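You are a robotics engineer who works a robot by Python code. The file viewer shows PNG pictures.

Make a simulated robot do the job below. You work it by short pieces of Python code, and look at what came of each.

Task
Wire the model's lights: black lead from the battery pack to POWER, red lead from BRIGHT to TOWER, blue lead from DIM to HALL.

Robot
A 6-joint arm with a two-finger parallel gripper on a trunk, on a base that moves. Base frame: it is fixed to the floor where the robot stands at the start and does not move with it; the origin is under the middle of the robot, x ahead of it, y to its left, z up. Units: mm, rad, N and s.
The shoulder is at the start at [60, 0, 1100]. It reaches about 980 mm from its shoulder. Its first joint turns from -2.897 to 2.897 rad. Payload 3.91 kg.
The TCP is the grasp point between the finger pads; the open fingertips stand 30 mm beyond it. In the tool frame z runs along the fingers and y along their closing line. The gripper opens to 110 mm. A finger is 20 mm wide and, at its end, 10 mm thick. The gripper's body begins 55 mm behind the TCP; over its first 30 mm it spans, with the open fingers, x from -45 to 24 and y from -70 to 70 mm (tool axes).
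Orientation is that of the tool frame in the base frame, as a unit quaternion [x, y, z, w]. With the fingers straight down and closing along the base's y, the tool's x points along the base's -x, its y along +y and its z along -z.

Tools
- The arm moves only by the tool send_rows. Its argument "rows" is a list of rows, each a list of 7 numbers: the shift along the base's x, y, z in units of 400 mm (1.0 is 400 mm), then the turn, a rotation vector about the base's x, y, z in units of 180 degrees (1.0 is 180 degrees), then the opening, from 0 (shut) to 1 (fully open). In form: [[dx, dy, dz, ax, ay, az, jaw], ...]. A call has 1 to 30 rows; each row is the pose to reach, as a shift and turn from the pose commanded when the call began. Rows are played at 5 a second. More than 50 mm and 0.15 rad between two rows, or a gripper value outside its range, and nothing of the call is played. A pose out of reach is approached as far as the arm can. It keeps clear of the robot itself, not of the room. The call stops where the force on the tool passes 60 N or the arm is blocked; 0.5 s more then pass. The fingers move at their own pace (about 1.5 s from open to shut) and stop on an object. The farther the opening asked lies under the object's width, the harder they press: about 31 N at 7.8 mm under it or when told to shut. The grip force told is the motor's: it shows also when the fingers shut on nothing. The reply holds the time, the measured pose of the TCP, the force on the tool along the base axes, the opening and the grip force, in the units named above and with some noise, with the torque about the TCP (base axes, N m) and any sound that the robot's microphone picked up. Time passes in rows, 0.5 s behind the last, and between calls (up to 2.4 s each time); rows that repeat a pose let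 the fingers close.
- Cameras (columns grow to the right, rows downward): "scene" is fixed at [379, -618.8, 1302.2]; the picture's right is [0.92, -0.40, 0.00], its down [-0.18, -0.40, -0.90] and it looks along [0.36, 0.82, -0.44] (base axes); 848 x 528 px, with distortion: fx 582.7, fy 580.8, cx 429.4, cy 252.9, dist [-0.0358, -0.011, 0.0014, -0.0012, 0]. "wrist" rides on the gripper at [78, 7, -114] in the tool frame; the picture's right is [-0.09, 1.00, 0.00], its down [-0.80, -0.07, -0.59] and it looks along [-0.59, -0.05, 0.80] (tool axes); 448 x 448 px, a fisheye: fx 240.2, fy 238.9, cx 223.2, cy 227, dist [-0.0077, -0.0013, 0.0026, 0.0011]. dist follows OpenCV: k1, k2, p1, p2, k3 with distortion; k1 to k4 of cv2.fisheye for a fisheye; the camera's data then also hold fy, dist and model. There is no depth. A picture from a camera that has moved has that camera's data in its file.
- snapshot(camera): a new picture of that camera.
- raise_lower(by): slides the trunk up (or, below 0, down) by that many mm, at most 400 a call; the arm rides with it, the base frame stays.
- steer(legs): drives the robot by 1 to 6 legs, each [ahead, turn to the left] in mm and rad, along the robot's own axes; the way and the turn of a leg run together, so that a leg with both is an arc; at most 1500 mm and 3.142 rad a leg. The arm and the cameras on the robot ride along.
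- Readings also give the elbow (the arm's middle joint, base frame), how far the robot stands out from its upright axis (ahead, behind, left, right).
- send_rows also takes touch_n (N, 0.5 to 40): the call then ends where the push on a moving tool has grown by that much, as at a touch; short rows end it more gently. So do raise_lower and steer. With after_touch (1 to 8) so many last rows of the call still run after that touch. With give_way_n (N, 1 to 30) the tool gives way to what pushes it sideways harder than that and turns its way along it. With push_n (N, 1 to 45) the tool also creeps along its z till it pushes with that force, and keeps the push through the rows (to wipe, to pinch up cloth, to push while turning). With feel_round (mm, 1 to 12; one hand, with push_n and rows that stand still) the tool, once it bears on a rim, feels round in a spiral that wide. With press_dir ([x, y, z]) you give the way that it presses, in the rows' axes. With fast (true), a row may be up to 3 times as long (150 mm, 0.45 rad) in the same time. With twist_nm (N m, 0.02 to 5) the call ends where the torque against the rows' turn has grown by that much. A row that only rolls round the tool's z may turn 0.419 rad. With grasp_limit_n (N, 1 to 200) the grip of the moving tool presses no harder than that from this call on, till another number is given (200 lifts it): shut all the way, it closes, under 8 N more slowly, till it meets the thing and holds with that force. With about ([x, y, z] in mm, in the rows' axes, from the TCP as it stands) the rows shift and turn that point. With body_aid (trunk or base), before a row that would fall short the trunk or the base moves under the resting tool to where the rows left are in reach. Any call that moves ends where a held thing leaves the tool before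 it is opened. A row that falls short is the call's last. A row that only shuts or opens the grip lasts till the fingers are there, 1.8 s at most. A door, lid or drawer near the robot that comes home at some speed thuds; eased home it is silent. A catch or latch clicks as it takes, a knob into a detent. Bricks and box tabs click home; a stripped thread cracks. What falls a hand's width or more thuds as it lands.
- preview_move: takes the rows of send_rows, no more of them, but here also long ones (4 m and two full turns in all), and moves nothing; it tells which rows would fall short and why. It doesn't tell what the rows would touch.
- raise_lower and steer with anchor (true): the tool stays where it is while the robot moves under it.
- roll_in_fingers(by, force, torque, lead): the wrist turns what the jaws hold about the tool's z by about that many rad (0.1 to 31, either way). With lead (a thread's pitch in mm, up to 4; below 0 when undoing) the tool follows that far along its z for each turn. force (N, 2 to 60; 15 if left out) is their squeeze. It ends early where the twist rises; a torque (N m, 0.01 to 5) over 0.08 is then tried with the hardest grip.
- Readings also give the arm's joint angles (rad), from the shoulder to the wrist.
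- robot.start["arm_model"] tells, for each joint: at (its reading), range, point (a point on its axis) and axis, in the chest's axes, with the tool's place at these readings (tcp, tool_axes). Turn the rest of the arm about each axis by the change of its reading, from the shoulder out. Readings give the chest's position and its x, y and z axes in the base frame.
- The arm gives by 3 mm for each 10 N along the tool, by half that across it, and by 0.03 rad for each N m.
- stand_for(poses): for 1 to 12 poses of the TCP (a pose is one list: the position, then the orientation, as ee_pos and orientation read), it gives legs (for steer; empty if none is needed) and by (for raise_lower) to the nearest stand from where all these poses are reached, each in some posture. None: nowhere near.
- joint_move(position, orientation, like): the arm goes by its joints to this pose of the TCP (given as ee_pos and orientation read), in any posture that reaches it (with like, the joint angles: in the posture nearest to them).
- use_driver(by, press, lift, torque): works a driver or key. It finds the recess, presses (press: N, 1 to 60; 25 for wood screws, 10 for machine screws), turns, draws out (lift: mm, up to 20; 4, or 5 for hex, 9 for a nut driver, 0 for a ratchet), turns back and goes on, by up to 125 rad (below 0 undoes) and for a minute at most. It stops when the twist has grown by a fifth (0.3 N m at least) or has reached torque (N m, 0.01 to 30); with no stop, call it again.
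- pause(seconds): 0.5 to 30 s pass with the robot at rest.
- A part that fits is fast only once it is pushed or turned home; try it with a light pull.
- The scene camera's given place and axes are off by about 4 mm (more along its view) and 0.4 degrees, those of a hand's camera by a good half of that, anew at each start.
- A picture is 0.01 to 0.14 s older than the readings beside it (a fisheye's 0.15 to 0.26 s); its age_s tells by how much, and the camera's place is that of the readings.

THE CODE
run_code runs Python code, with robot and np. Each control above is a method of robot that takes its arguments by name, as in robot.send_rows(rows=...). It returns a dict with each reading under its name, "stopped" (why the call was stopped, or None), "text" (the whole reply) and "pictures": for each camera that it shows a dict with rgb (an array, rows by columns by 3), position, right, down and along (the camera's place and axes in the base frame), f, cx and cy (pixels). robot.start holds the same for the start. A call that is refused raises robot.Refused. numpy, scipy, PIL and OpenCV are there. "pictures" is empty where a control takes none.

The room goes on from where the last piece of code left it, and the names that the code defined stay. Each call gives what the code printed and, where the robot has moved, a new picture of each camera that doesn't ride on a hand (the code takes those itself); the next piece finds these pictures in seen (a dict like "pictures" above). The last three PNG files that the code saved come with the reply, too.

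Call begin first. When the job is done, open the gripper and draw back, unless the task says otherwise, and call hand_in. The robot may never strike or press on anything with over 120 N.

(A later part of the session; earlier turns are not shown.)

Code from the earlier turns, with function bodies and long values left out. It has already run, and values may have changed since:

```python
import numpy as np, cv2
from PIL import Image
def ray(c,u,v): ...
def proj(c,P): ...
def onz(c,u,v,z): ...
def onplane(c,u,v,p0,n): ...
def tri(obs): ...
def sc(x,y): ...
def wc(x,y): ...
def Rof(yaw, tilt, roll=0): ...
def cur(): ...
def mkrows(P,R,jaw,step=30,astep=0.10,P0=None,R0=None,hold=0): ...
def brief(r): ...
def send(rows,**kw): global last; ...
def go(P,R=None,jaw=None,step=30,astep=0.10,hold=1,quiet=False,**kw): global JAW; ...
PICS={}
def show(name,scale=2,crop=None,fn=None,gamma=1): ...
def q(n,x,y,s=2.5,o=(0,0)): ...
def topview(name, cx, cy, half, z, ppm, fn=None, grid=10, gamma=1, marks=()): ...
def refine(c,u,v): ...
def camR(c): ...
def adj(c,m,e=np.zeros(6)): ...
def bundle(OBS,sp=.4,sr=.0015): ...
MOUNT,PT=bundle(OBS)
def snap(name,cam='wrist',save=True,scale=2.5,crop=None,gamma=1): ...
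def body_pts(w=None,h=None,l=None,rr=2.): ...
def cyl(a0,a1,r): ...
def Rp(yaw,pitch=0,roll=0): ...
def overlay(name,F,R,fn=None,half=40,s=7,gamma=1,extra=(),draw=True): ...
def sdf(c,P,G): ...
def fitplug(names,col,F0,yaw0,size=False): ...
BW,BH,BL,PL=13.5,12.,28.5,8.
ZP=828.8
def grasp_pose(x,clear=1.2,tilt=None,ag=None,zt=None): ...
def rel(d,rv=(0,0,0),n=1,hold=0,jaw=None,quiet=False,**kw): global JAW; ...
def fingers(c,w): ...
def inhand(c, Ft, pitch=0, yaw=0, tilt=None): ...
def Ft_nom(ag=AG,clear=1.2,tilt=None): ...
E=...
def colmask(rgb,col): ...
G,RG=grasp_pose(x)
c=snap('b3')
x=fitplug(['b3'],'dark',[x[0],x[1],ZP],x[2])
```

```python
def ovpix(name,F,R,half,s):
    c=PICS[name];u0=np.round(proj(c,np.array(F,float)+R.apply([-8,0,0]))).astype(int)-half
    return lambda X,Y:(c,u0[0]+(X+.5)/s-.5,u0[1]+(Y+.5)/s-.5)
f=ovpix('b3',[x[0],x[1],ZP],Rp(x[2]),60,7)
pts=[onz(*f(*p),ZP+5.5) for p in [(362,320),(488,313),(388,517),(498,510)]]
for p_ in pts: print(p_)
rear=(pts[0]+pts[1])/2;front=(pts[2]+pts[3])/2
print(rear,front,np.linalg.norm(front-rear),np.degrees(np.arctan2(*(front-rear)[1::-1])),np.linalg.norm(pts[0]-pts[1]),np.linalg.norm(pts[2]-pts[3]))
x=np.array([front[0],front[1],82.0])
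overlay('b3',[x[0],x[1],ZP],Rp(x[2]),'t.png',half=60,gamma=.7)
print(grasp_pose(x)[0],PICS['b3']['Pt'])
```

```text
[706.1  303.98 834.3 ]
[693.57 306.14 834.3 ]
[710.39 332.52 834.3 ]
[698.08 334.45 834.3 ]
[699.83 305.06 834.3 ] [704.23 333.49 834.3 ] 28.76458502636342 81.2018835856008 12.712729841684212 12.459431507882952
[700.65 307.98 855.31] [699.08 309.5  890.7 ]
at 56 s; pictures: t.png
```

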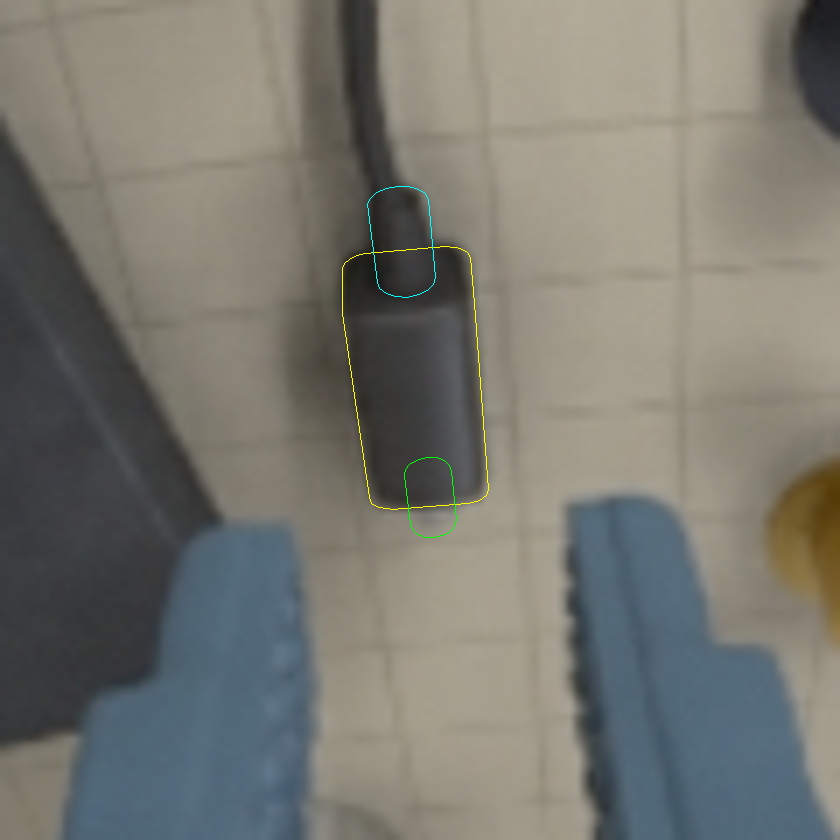

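```python
G,RG=grasp_pose(x);c=PICS['b3']
d=G+[-1,0,12]-c['Pt'];rv=(RG*c['Rt'].inv()).as_rotvec();print(d,np.degrees(rv))
rel(d,rv,n=10,hold=1,touch_n=3)
c=snap('b4');print(c['Pt'])
snap('a',cam='scene',scale=6,crop=(320,150,490,290),gamma=.8)
```

```text
[  0.57  -1.52 -23.39] [ 0.2   0.1  -0.16]
t 58.7 pos [701.3, 308.1, 868.0] F [-0.6, 0.0, -0.6] M [0.01, 0.02, -0.01] grip 23.7 0.1 stop None
[701.62 308.69 866.97]
at 59 s; pictures: scene, b4.png, a.png
```

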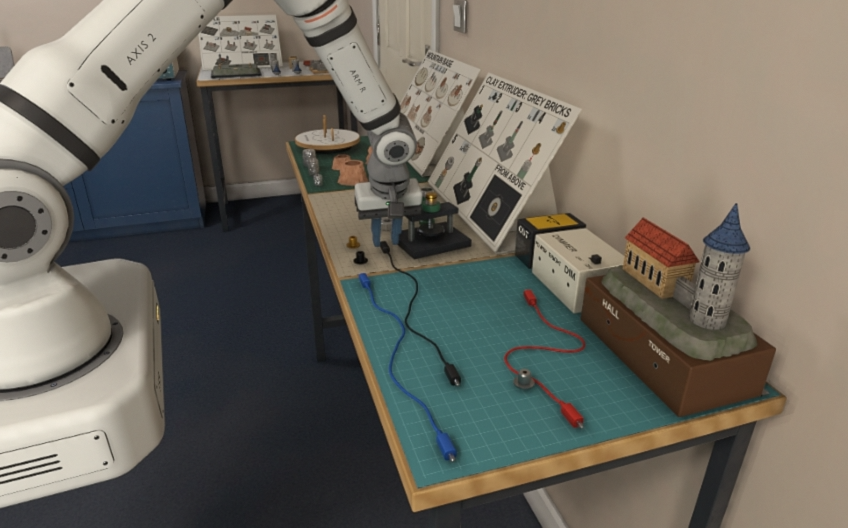

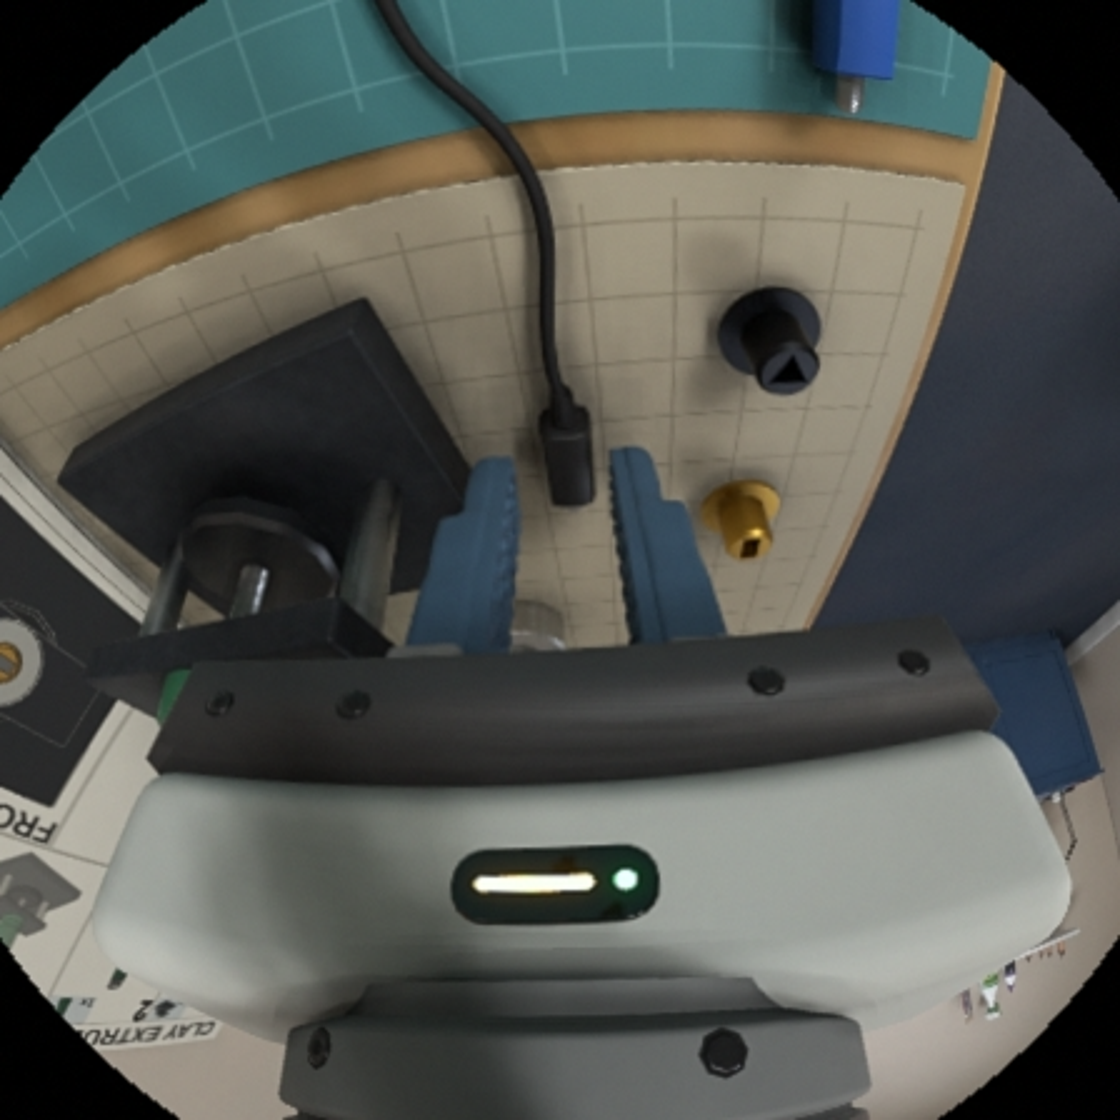

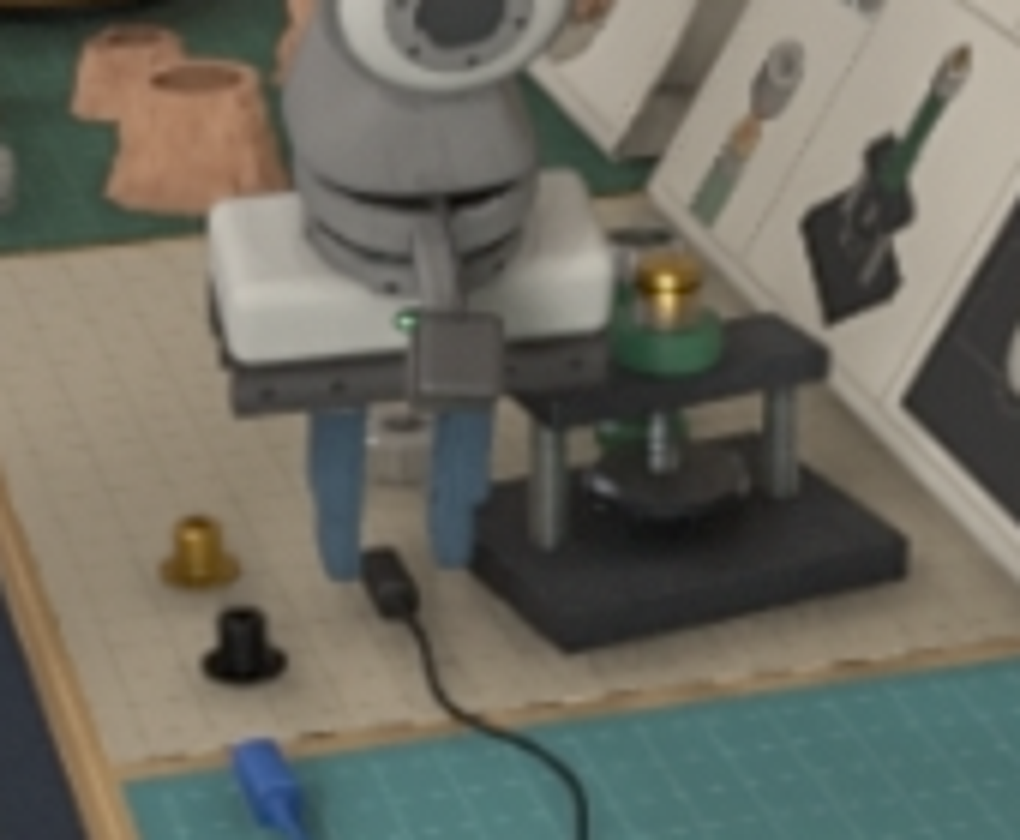

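```python
rel([-1.7,0,-7],n=5,touch_n=2.5)
r=rel([0,0,-10],n=20,touch_n=2.5)
c=snap('b5');print(c['Pt'])
snap('a',cam='scene',scale=6,crop=(320,150,490,290),gamma=.8)
```

```text
t 60.1 pos [698.7, 309.6, 860.9] F [0.4, -0.8, 0.1] M [-0.02, -0.01, -0.03] grip 23.7 0.0 stop None
t 63.7 pos [699.1, 309.1, 853.3] F [0.3, 0.2, 1.4] M [0.01, 0.03, -0.02] grip 23.7 0.0 stop stopped in row 16: the force on the tool changed by as much as was asked; the commanded pose now lies on the row's line, as far along as the tool got
[699.34 309.37 853.64]
at 64 s; pictures: scene, b5.png, a.png
```

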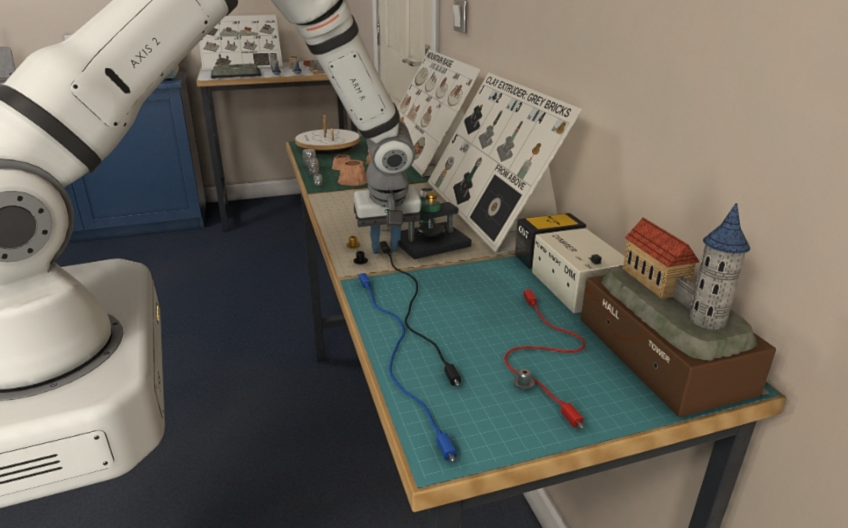

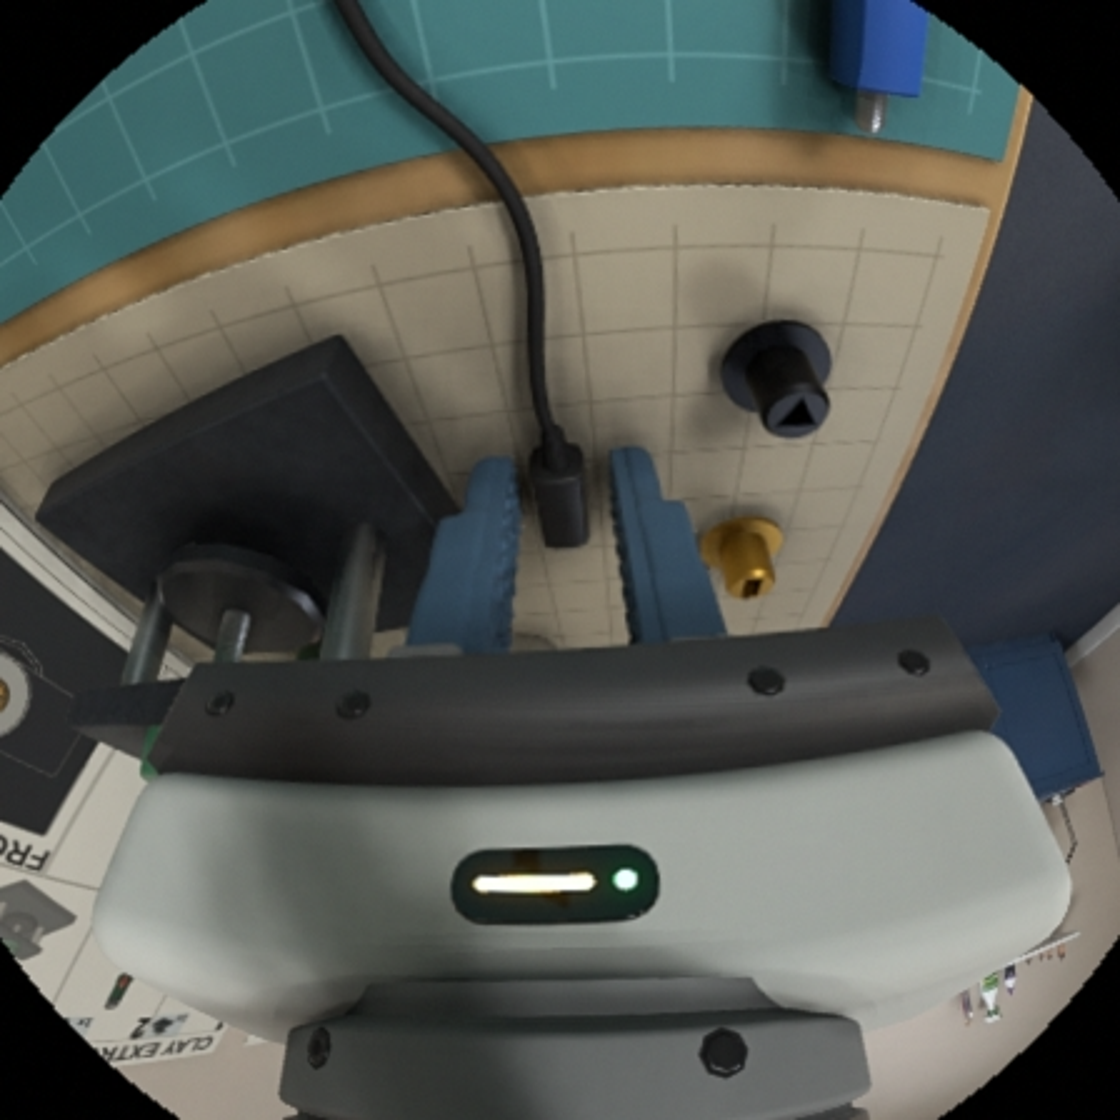

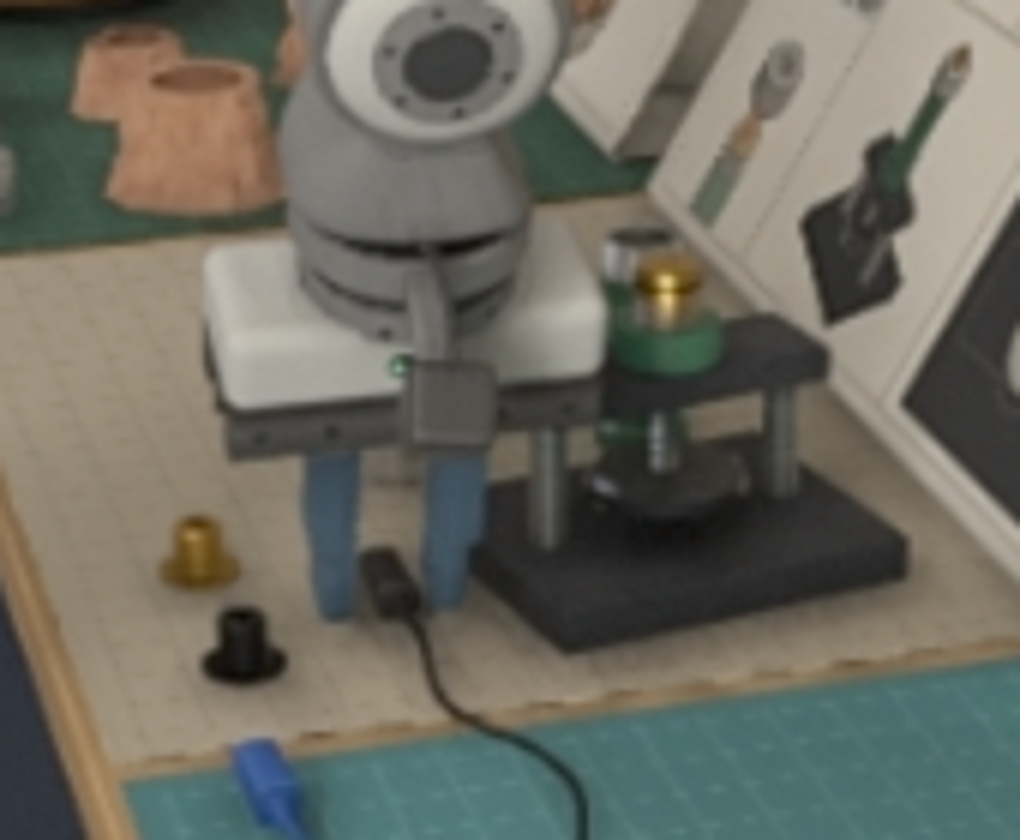

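```python
rel([0.8,0,1.8],n=1,hold=1)
rel([0,0,0],jaw=0,hold=5)
c=snap('b6',save=False);print(c['Pt'])
rel([-3,-15,45],n=6,hold=0)
rel([10,-60,35],n=6,hold=0)
c=snap('b7',save=False)
ims=[overlay(n,*inhand(PICS[n],Ft_nom()+[0,-.7,0]),half=40,s=8,gamma=.6) for n in('b6','b7')]
Image.fromarray(np.hstack(ims)).save('t.png')
go([780,195,935],Rof(45,20),step=15);snap('a',cam='scene',scale=3,crop=(330,180,700,480))
```

```text
t 64.1 pos [700.8, 311.1, 855.2] F [-0.3, -0.5, 0.3] M [0.02, -0.02, 0.0] grip 23.7 0.0 stop None
t 65.9 pos [701.3, 309.8, 854.6] F [0.2, -0.4, -0.6] M [0.0, -0.01, 0.01] grip 12.8 31.3 stop None
[700.02 310.13 854.67]
t 67.6 pos [697.2, 294.3, 900.9] F [0.3, 0.4, 0.2] M [0.01, -0.01, 0.01] grip 12.8 31.3 stop None
t 69.2 pos [707.2, 234.2, 935.4] F [1.0, 0.8, 0.0] M [0.0, -0.01, 0.04] grip 12.8 31.0 stop None
t 71.2 pos [779.5, 194.5, 934.4] F [0.6, 0.1, -0.1] M [-0.01, -0.04, 0.02] grip 12.8 31.0 stop None
at 71 s; pictures: scene, t.png, a.png
```

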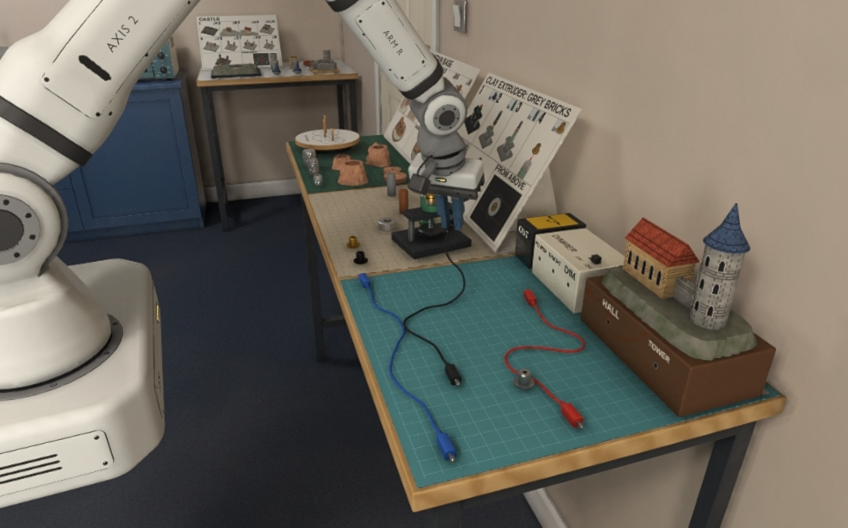

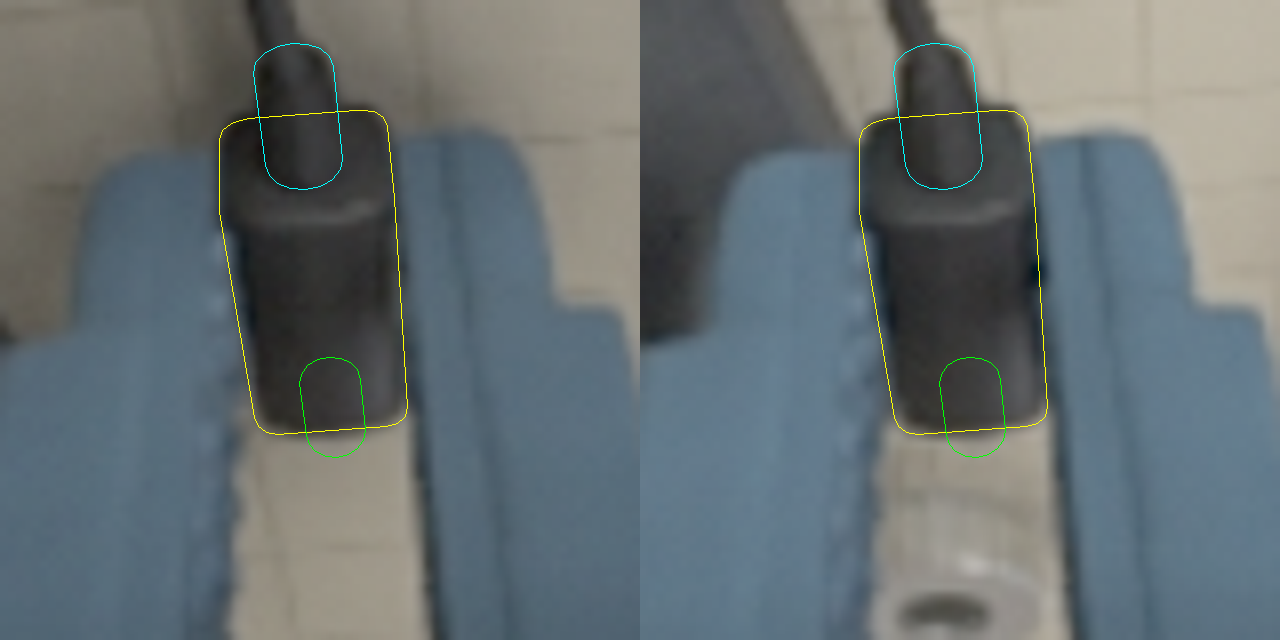

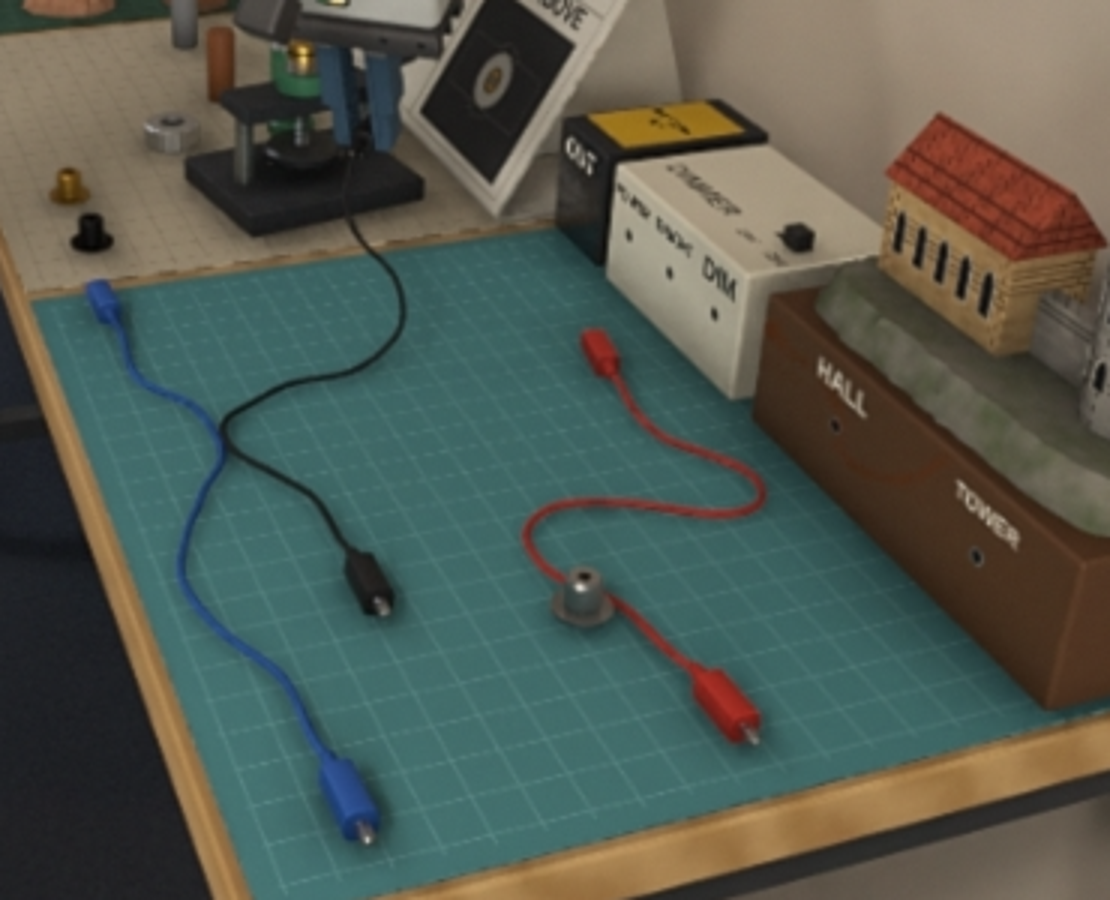

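```python
YAW=-5.7;NX=np.array([np.cos(np.radians(YAW)),np.sin(np.radians(YAW)),0]);NY=np.array([-NX[1],NX[0],0]);NZ=np.array([0,0,1.])
RI=Rof(YAW,20)
FT=Ft_nom()+[0,-.7,0]
def tcp_for(S,gap,Ft=None):
    # gap: pin tip to the face
    return np.array(S)-NX*(gap+PL)-RI.apply(FT if Ft is None else Ft)
P=tcp_for(PT['OUT'],15);print(P)
go(P+[-15,-5,25],RI,step=15)
go(P,RI,step=8,hold=2)
c=snap('i1');F,R=inhand(c,FT);print(F,c['Pt'],np.degrees((c['Rt']*RI.inv()).as_rotvec()))
overlay('i1',F,R,'t.png',half=45,s=10,gamma=.55,extra=[PT['OUT']])
```

```text
[864.19 182.39 888.14]
t 73.7 pos [850.8, 177.9, 913.8] F [-0.6, 0.0, -0.2] M [-0.01, -0.02, 0.02] grip 12.8 30.9 stop None
t 74.9 pos [864.4, 183.2, 887.6] F [-0.2, -0.5, -0.7] M [-0.01, 0.0, 0.0] grip 12.8 31.2 stop None
[888.51 179.25 861.36] [862.92 182.48 887.95] [ 0.04 -0.05  0.02]
at 75 s; pictures: scene, i1.png, t.png
```

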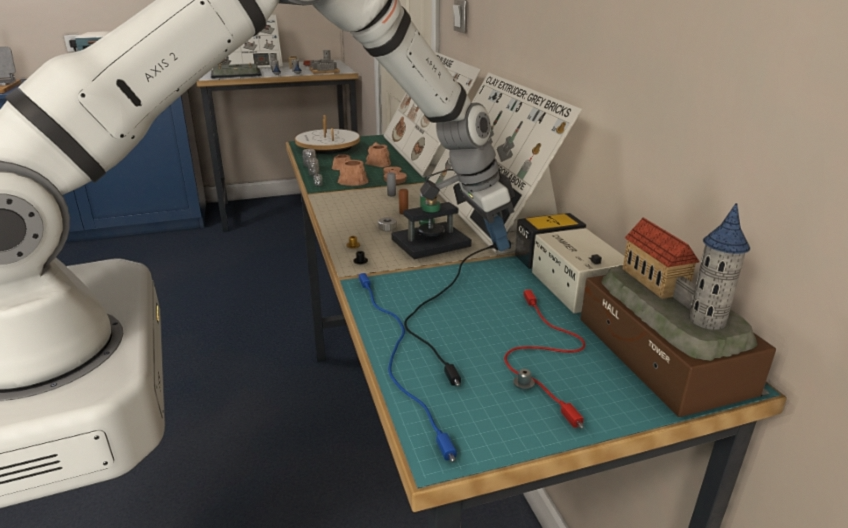

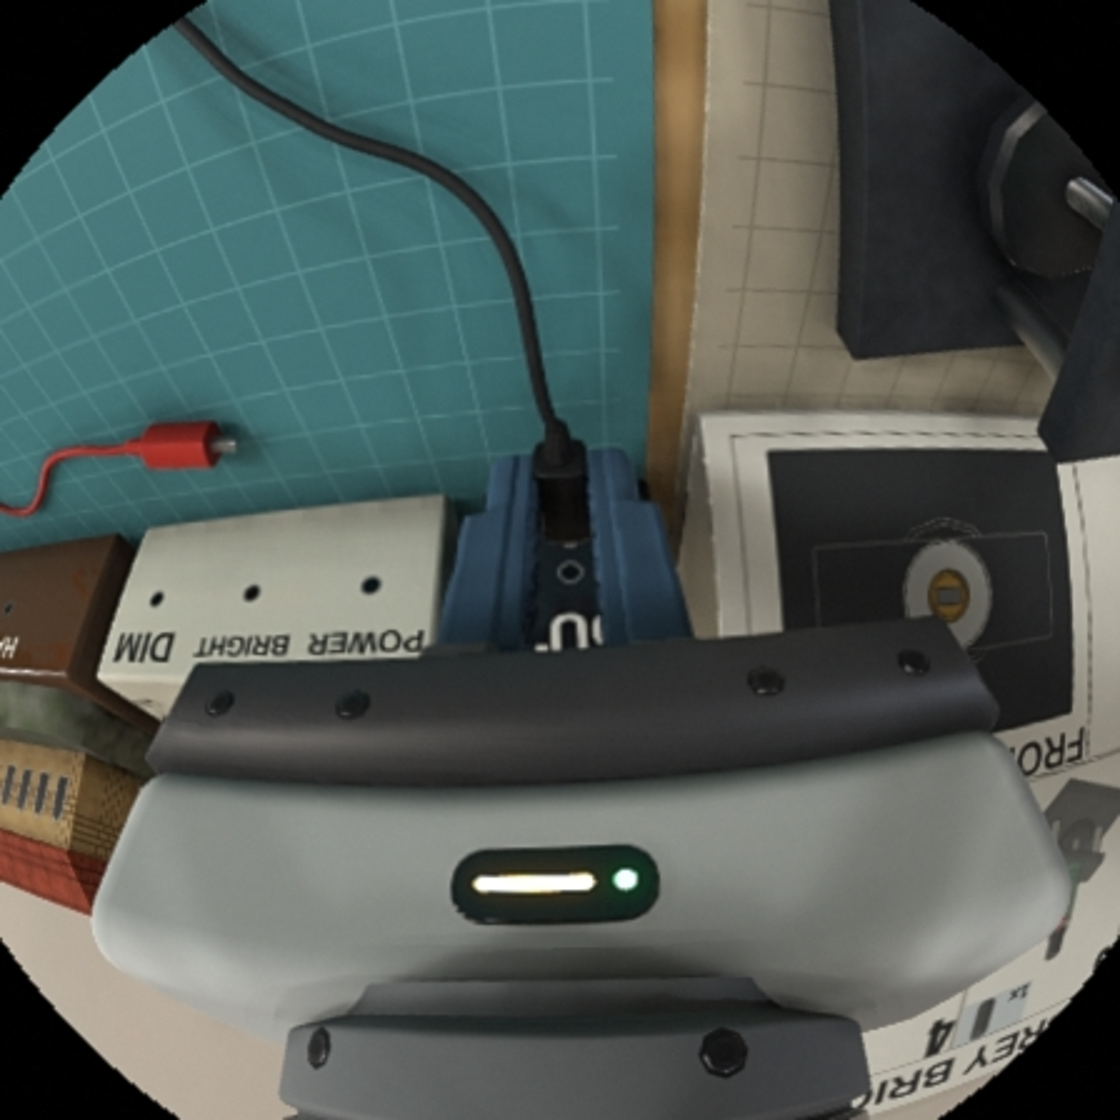

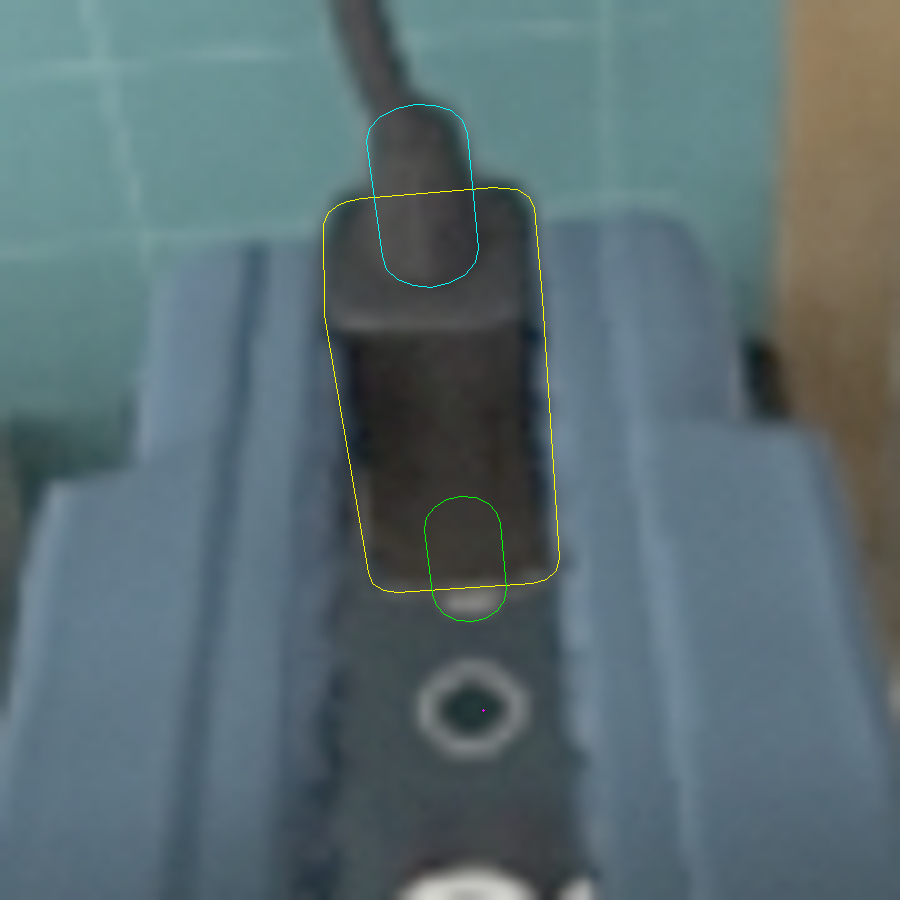

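```python
def sockerr(name,pix,S,Ft=None,half=45,s=10):
    c=PICS[name];F,R=inhand(c,FT if Ft is None else Ft);f=ovpix(name,F,R,half,s)
    tip=F+R.apply([PL,0,0]);Q=onplane(*f(*pix),S,NX);e=Q-tip
    e=np.array([e@NX,e@NY,e[2]]);print('socket - tip (ahead,left,up)',e,'socket seen',Q);return e
def L(a,b,cz): return NX*a+NY*b+NZ*cz
e=sockerr('i1',(472,708),PT['OUT'])
rel(L(e[0]-5,e[1],e[2]),n=4,hold=2)
c=snap('i2',save=False);F,R=inhand(c,FT)
overlay('i2',F,R,'t.png',half=45,s=10,gamma=.55,extra=[PT['OUT']])
```

```text
socket - tip (ahead,left,up) [16.25 -0.86 -0.15] socket seen [912.56 175.98 861.22]
t 76.2 pos [875.3, 181.0, 887.7] F [-0.6, 0.4, -0.4] M [0.01, 0.01, -0.01] grip 12.8 30.5 stop None
at 76 s; pictures: scene, t.png
```

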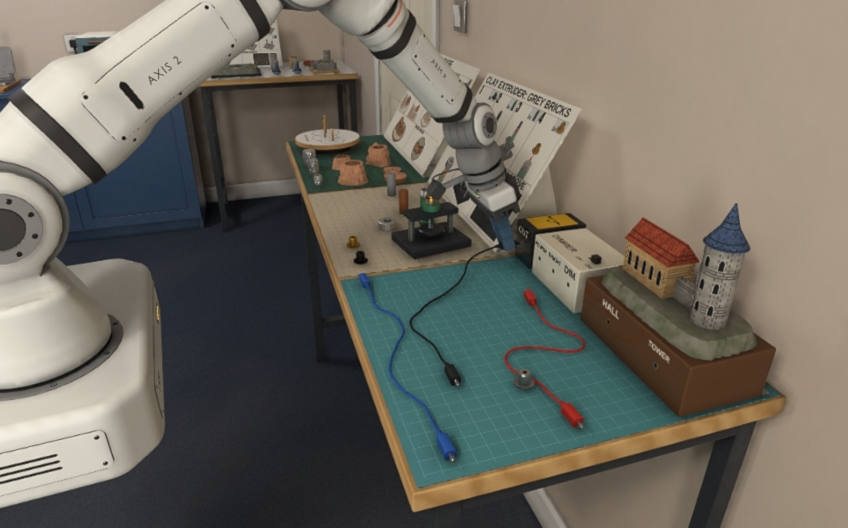

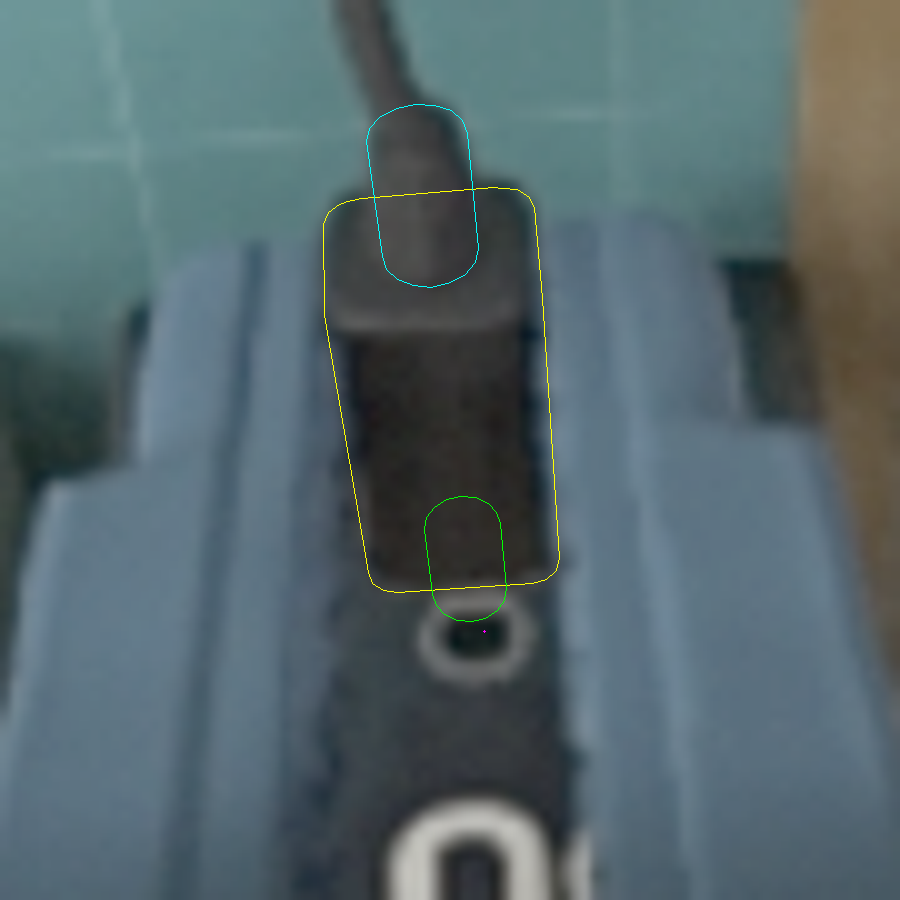

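```python
e=sockerr('i2',(476,637),PT['OUT'])
def depth(S,Ft=None):
    P,R=cur();tip=P+R.apply(FT if Ft is None else Ft)+NX*PL;d=tip-S
    return np.array([d@NX,d@NY,d[2]])
r=rel(L(15,0,0),n=30,touch_n=4);print(depth(PT['OUT']));print(r['text'])
c=snap('i3',save=False);F,R=inhand(c,FT)
overlay('i3',F,R,'t.png',half=45,s=10,gamma=.55,extra=[PT['OUT']])
snap('a',cam='scene',scale=8,crop=(470,190,590,300),gamma=.7)
```

```text
socket - tip (ahead,left,up) [4.47 0.16 1.12] socket seen [912.58 176.21 862.07]
t 80.9 pos [883.1, 180.4, 887.4] F [-1.0, 0.0, -0.4] M [0.03, -0.03, -0.01] grip 12.8 31.5 stop stopped in row 21: the force on the tool changed by as much as was asked; the commanded pose now lies on the row's line, as far along as the tool got
[ 4.04 -0.08 -0.71]
clock: 80.9
ee_pos: [883.1, 180.4, 887.4]
orientation: [0.048, 0.984, -0.009, 0.174]
ft_force: [-1.0, 0.0, -0.4]
moment: [0.03, -0.03, -0.01]
grip_width: 12.8
gripper_force: 31.5
joint angles: [-0.297, 0.935, 0.0, 1.391, -0.276, 0.508, 0.614]
elbow: [532.7, 98.0, 1303.9]
joints allow a turn about the tool's z of: [2.269, -3.491]
trunk travel left (down, up): [-525.0, 85.0]
robot x, y, heading: [140.6, 0.5, -0.003]
stands out: [765.0, 260.0, 263.0, 263.0]
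chest position: [141.4, -0.3, 1100.1]
chest axes: [[1.0, 0.0, -0.0002], [0.0, 1.0, 0.0], [0.0002, 0.0, 1.0]]
stopped in row 21: the force on the tool changed by as much as was asked; the commanded pose now lies on the row's line, as far along as the tool got
at 81 s; pictures: scene, t.png, a.png
```

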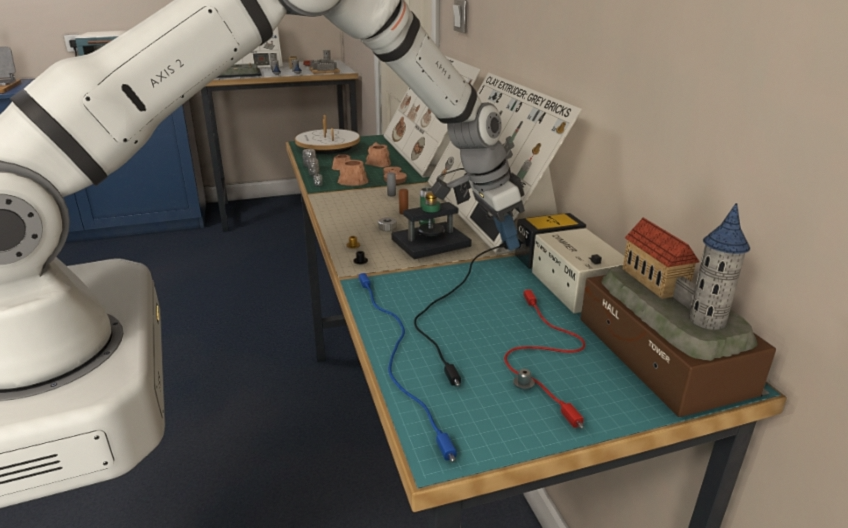

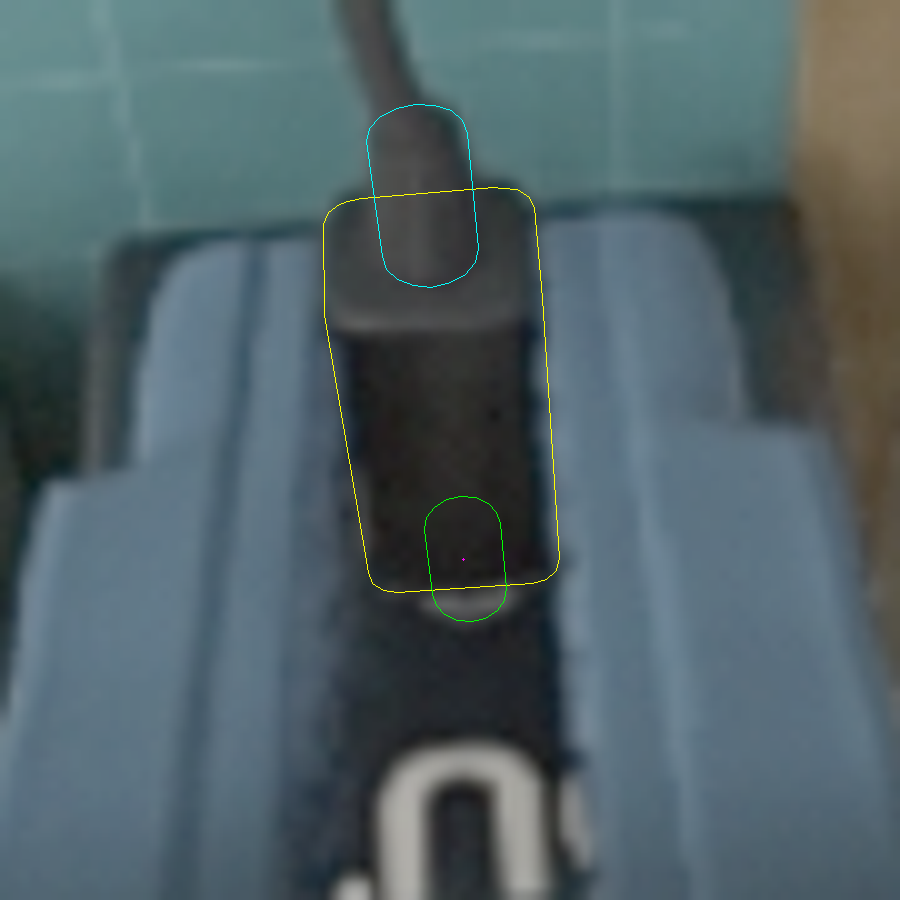

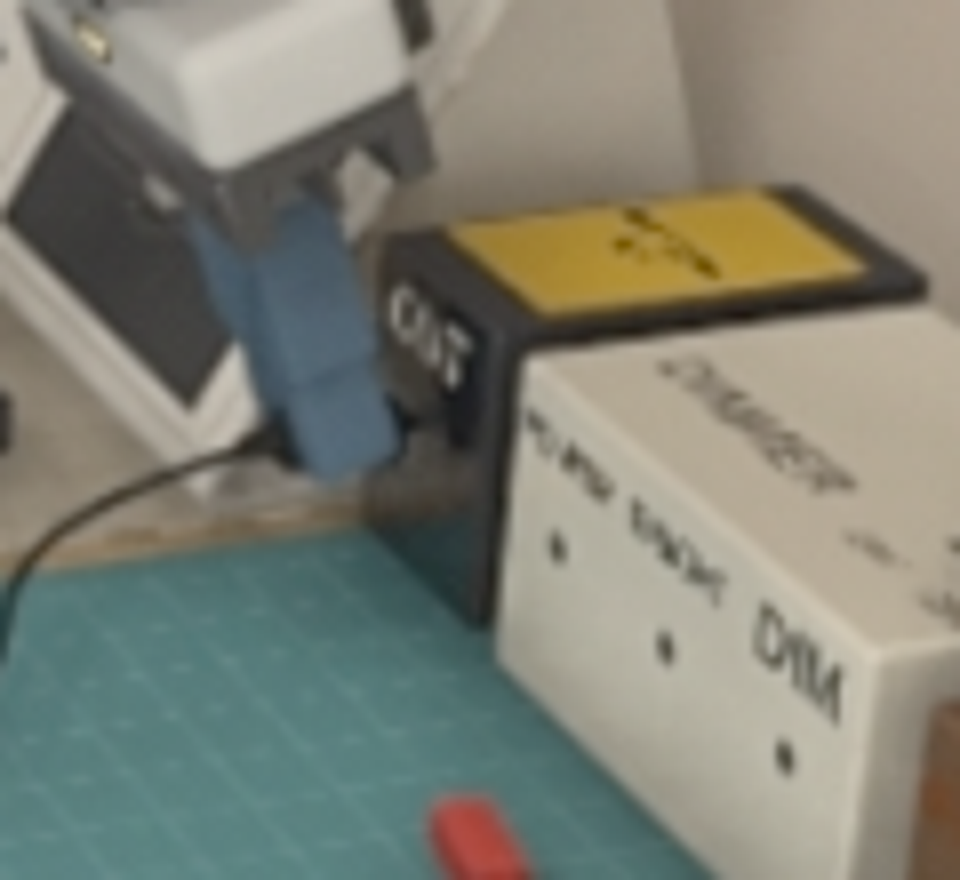

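```python
def mf(r):
    f=np.array(r.get('mean force',r['ft_force']));return np.array([f@NX,f@NY,f[2]])
def extra(r):
    known=('clock','ee_pos','orientation','ft_force','mean force','moment','grip','joint','elbow','trunk','robot x','stands','chest')
    return [l for l in r['text'].split('\n') if not l.startswith(known)]
def pushlog(S,n,fmax,step=1.0,Ft=None):
    for i in range(n):
        r=rel(L(step,0,0),n=1,hold=3,quiet=True);f=mf(r)
        print(i,'depth',depth(S,Ft),'F',f,'M',r['moment'],extra(r))
        if -f[0]>fmax or r['stopped']: break
pushlog(PT['OUT'],8,12)
c=snap('i4',save=False);F,R=inhand(c,FT)
overlay('i4',F,R,'t.png',half=45,s=10,gamma=.55,extra=[PT['OUT']])
snap('a',cam='scene',scale=8,crop=(470,190,590,300),gamma=.7)
```

```text
0 depth [ 4.03 -0.12 -0.71] F [-2.83  0.58  1.48] M [0.01, 0.05, 0.02] []
1 depth [ 4.08 -0.01 -0.66] F [-4.94  1.19  1.15] M [0.05, 0.07, 0.04] []
2 depth [ 4.52 -1.37 -0.46] F [-5.11  1.57  1.34] M [0.05, 0.08, 0.05] []
3 depth [ 4.82 -1.44 -0.46] F [-6.43  2.04  1.71] M [0.03, 0.11, 0.07] []
4 depth [ 4.98 -0.48 -0.01] F [-7.41  2.33  1.45] M [0.05, 0.13, 0.1] []
5 depth [ 5.98 -1.12  0.04] F [-9.38  0.17  1.58] M [0.03, 0.19, 0.0] []
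6 depth [ 6.43 -1.13 -0.02] F [-11.1    1.21   1.79] M [0.06, 0.23, 0.05] []
7 depth [ 5.64 -1.31 -0.42] F [-11.83   1.17   1.44] M [0.02, 0.26, 0.03] []
at 88 s; pictures: scene, t.png, a.png
```

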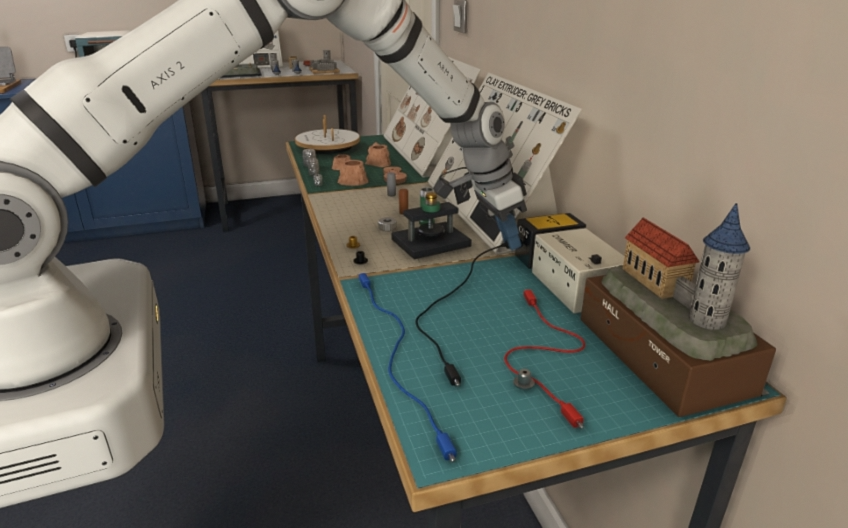

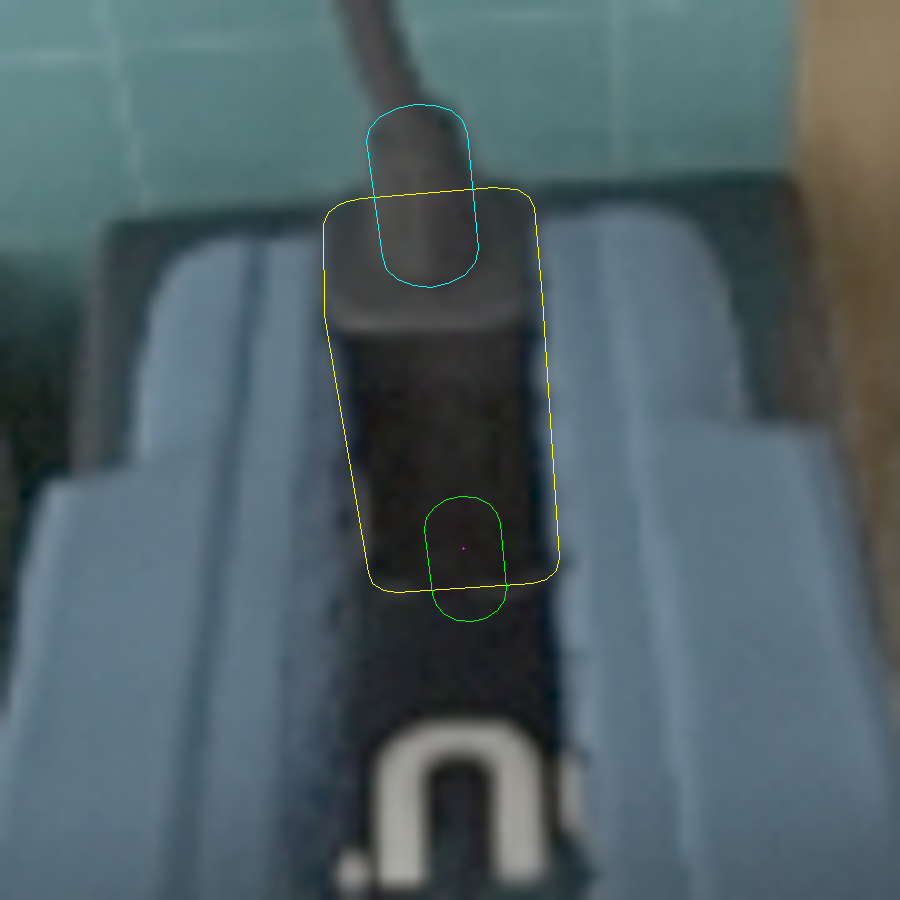

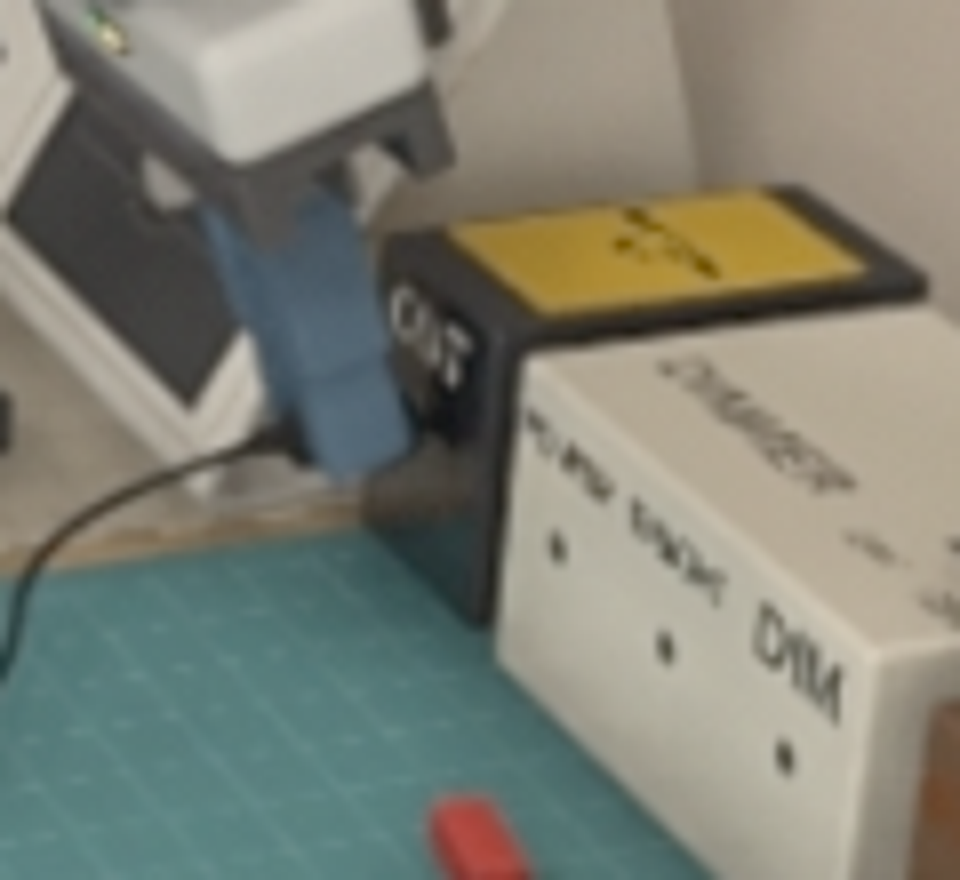

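```python
pushlog(PT['OUT'],8,20)
c=snap('i5',save=False);F,R=inhand(c,FT)
overlay('i5',F,R,'t.png',half=45,s=10,gamma=.55,extra=[PT['OUT']])
snap('a',cam='scene',scale=8,crop=(470,190,590,300),gamma=.7)
```

```text
0 depth [10.08 -0.87  0.94] F [-9.4   1.47  0.86] M [0.04, 0.23, 0.08] ['heard: snap']
1 depth [ 9.83 -1.03  0.68] F [-8.96  0.71 -0.6 ] M [0.05, 0.27, 0.04] []
2 depth [ 9.97 -1.42  0.88] F [-10.24   1.91  -0.26] M [0.04, 0.28, 0.05] []
3 depth [ 9.86 -1.29  0.78] F [-11.83   1.56  -0.53] M [0.09, 0.3, 0.02] []
4 depth [ 9.96 -1.31  0.88] F [-14.02   2.29  -0.23] M [0.09, 0.32, 0.07] []
5 depth [ 9.95 -1.38  0.79] F [-17.22   1.18  -0.02] M [0.06, 0.35, 0.0] []
6 depth [ 9.95 -1.31  0.88] F [-21.83   1.64   1.55] M [0.04, 0.42, -0.02] []
at 94 s; pictures: scene, t.png, a.png
```

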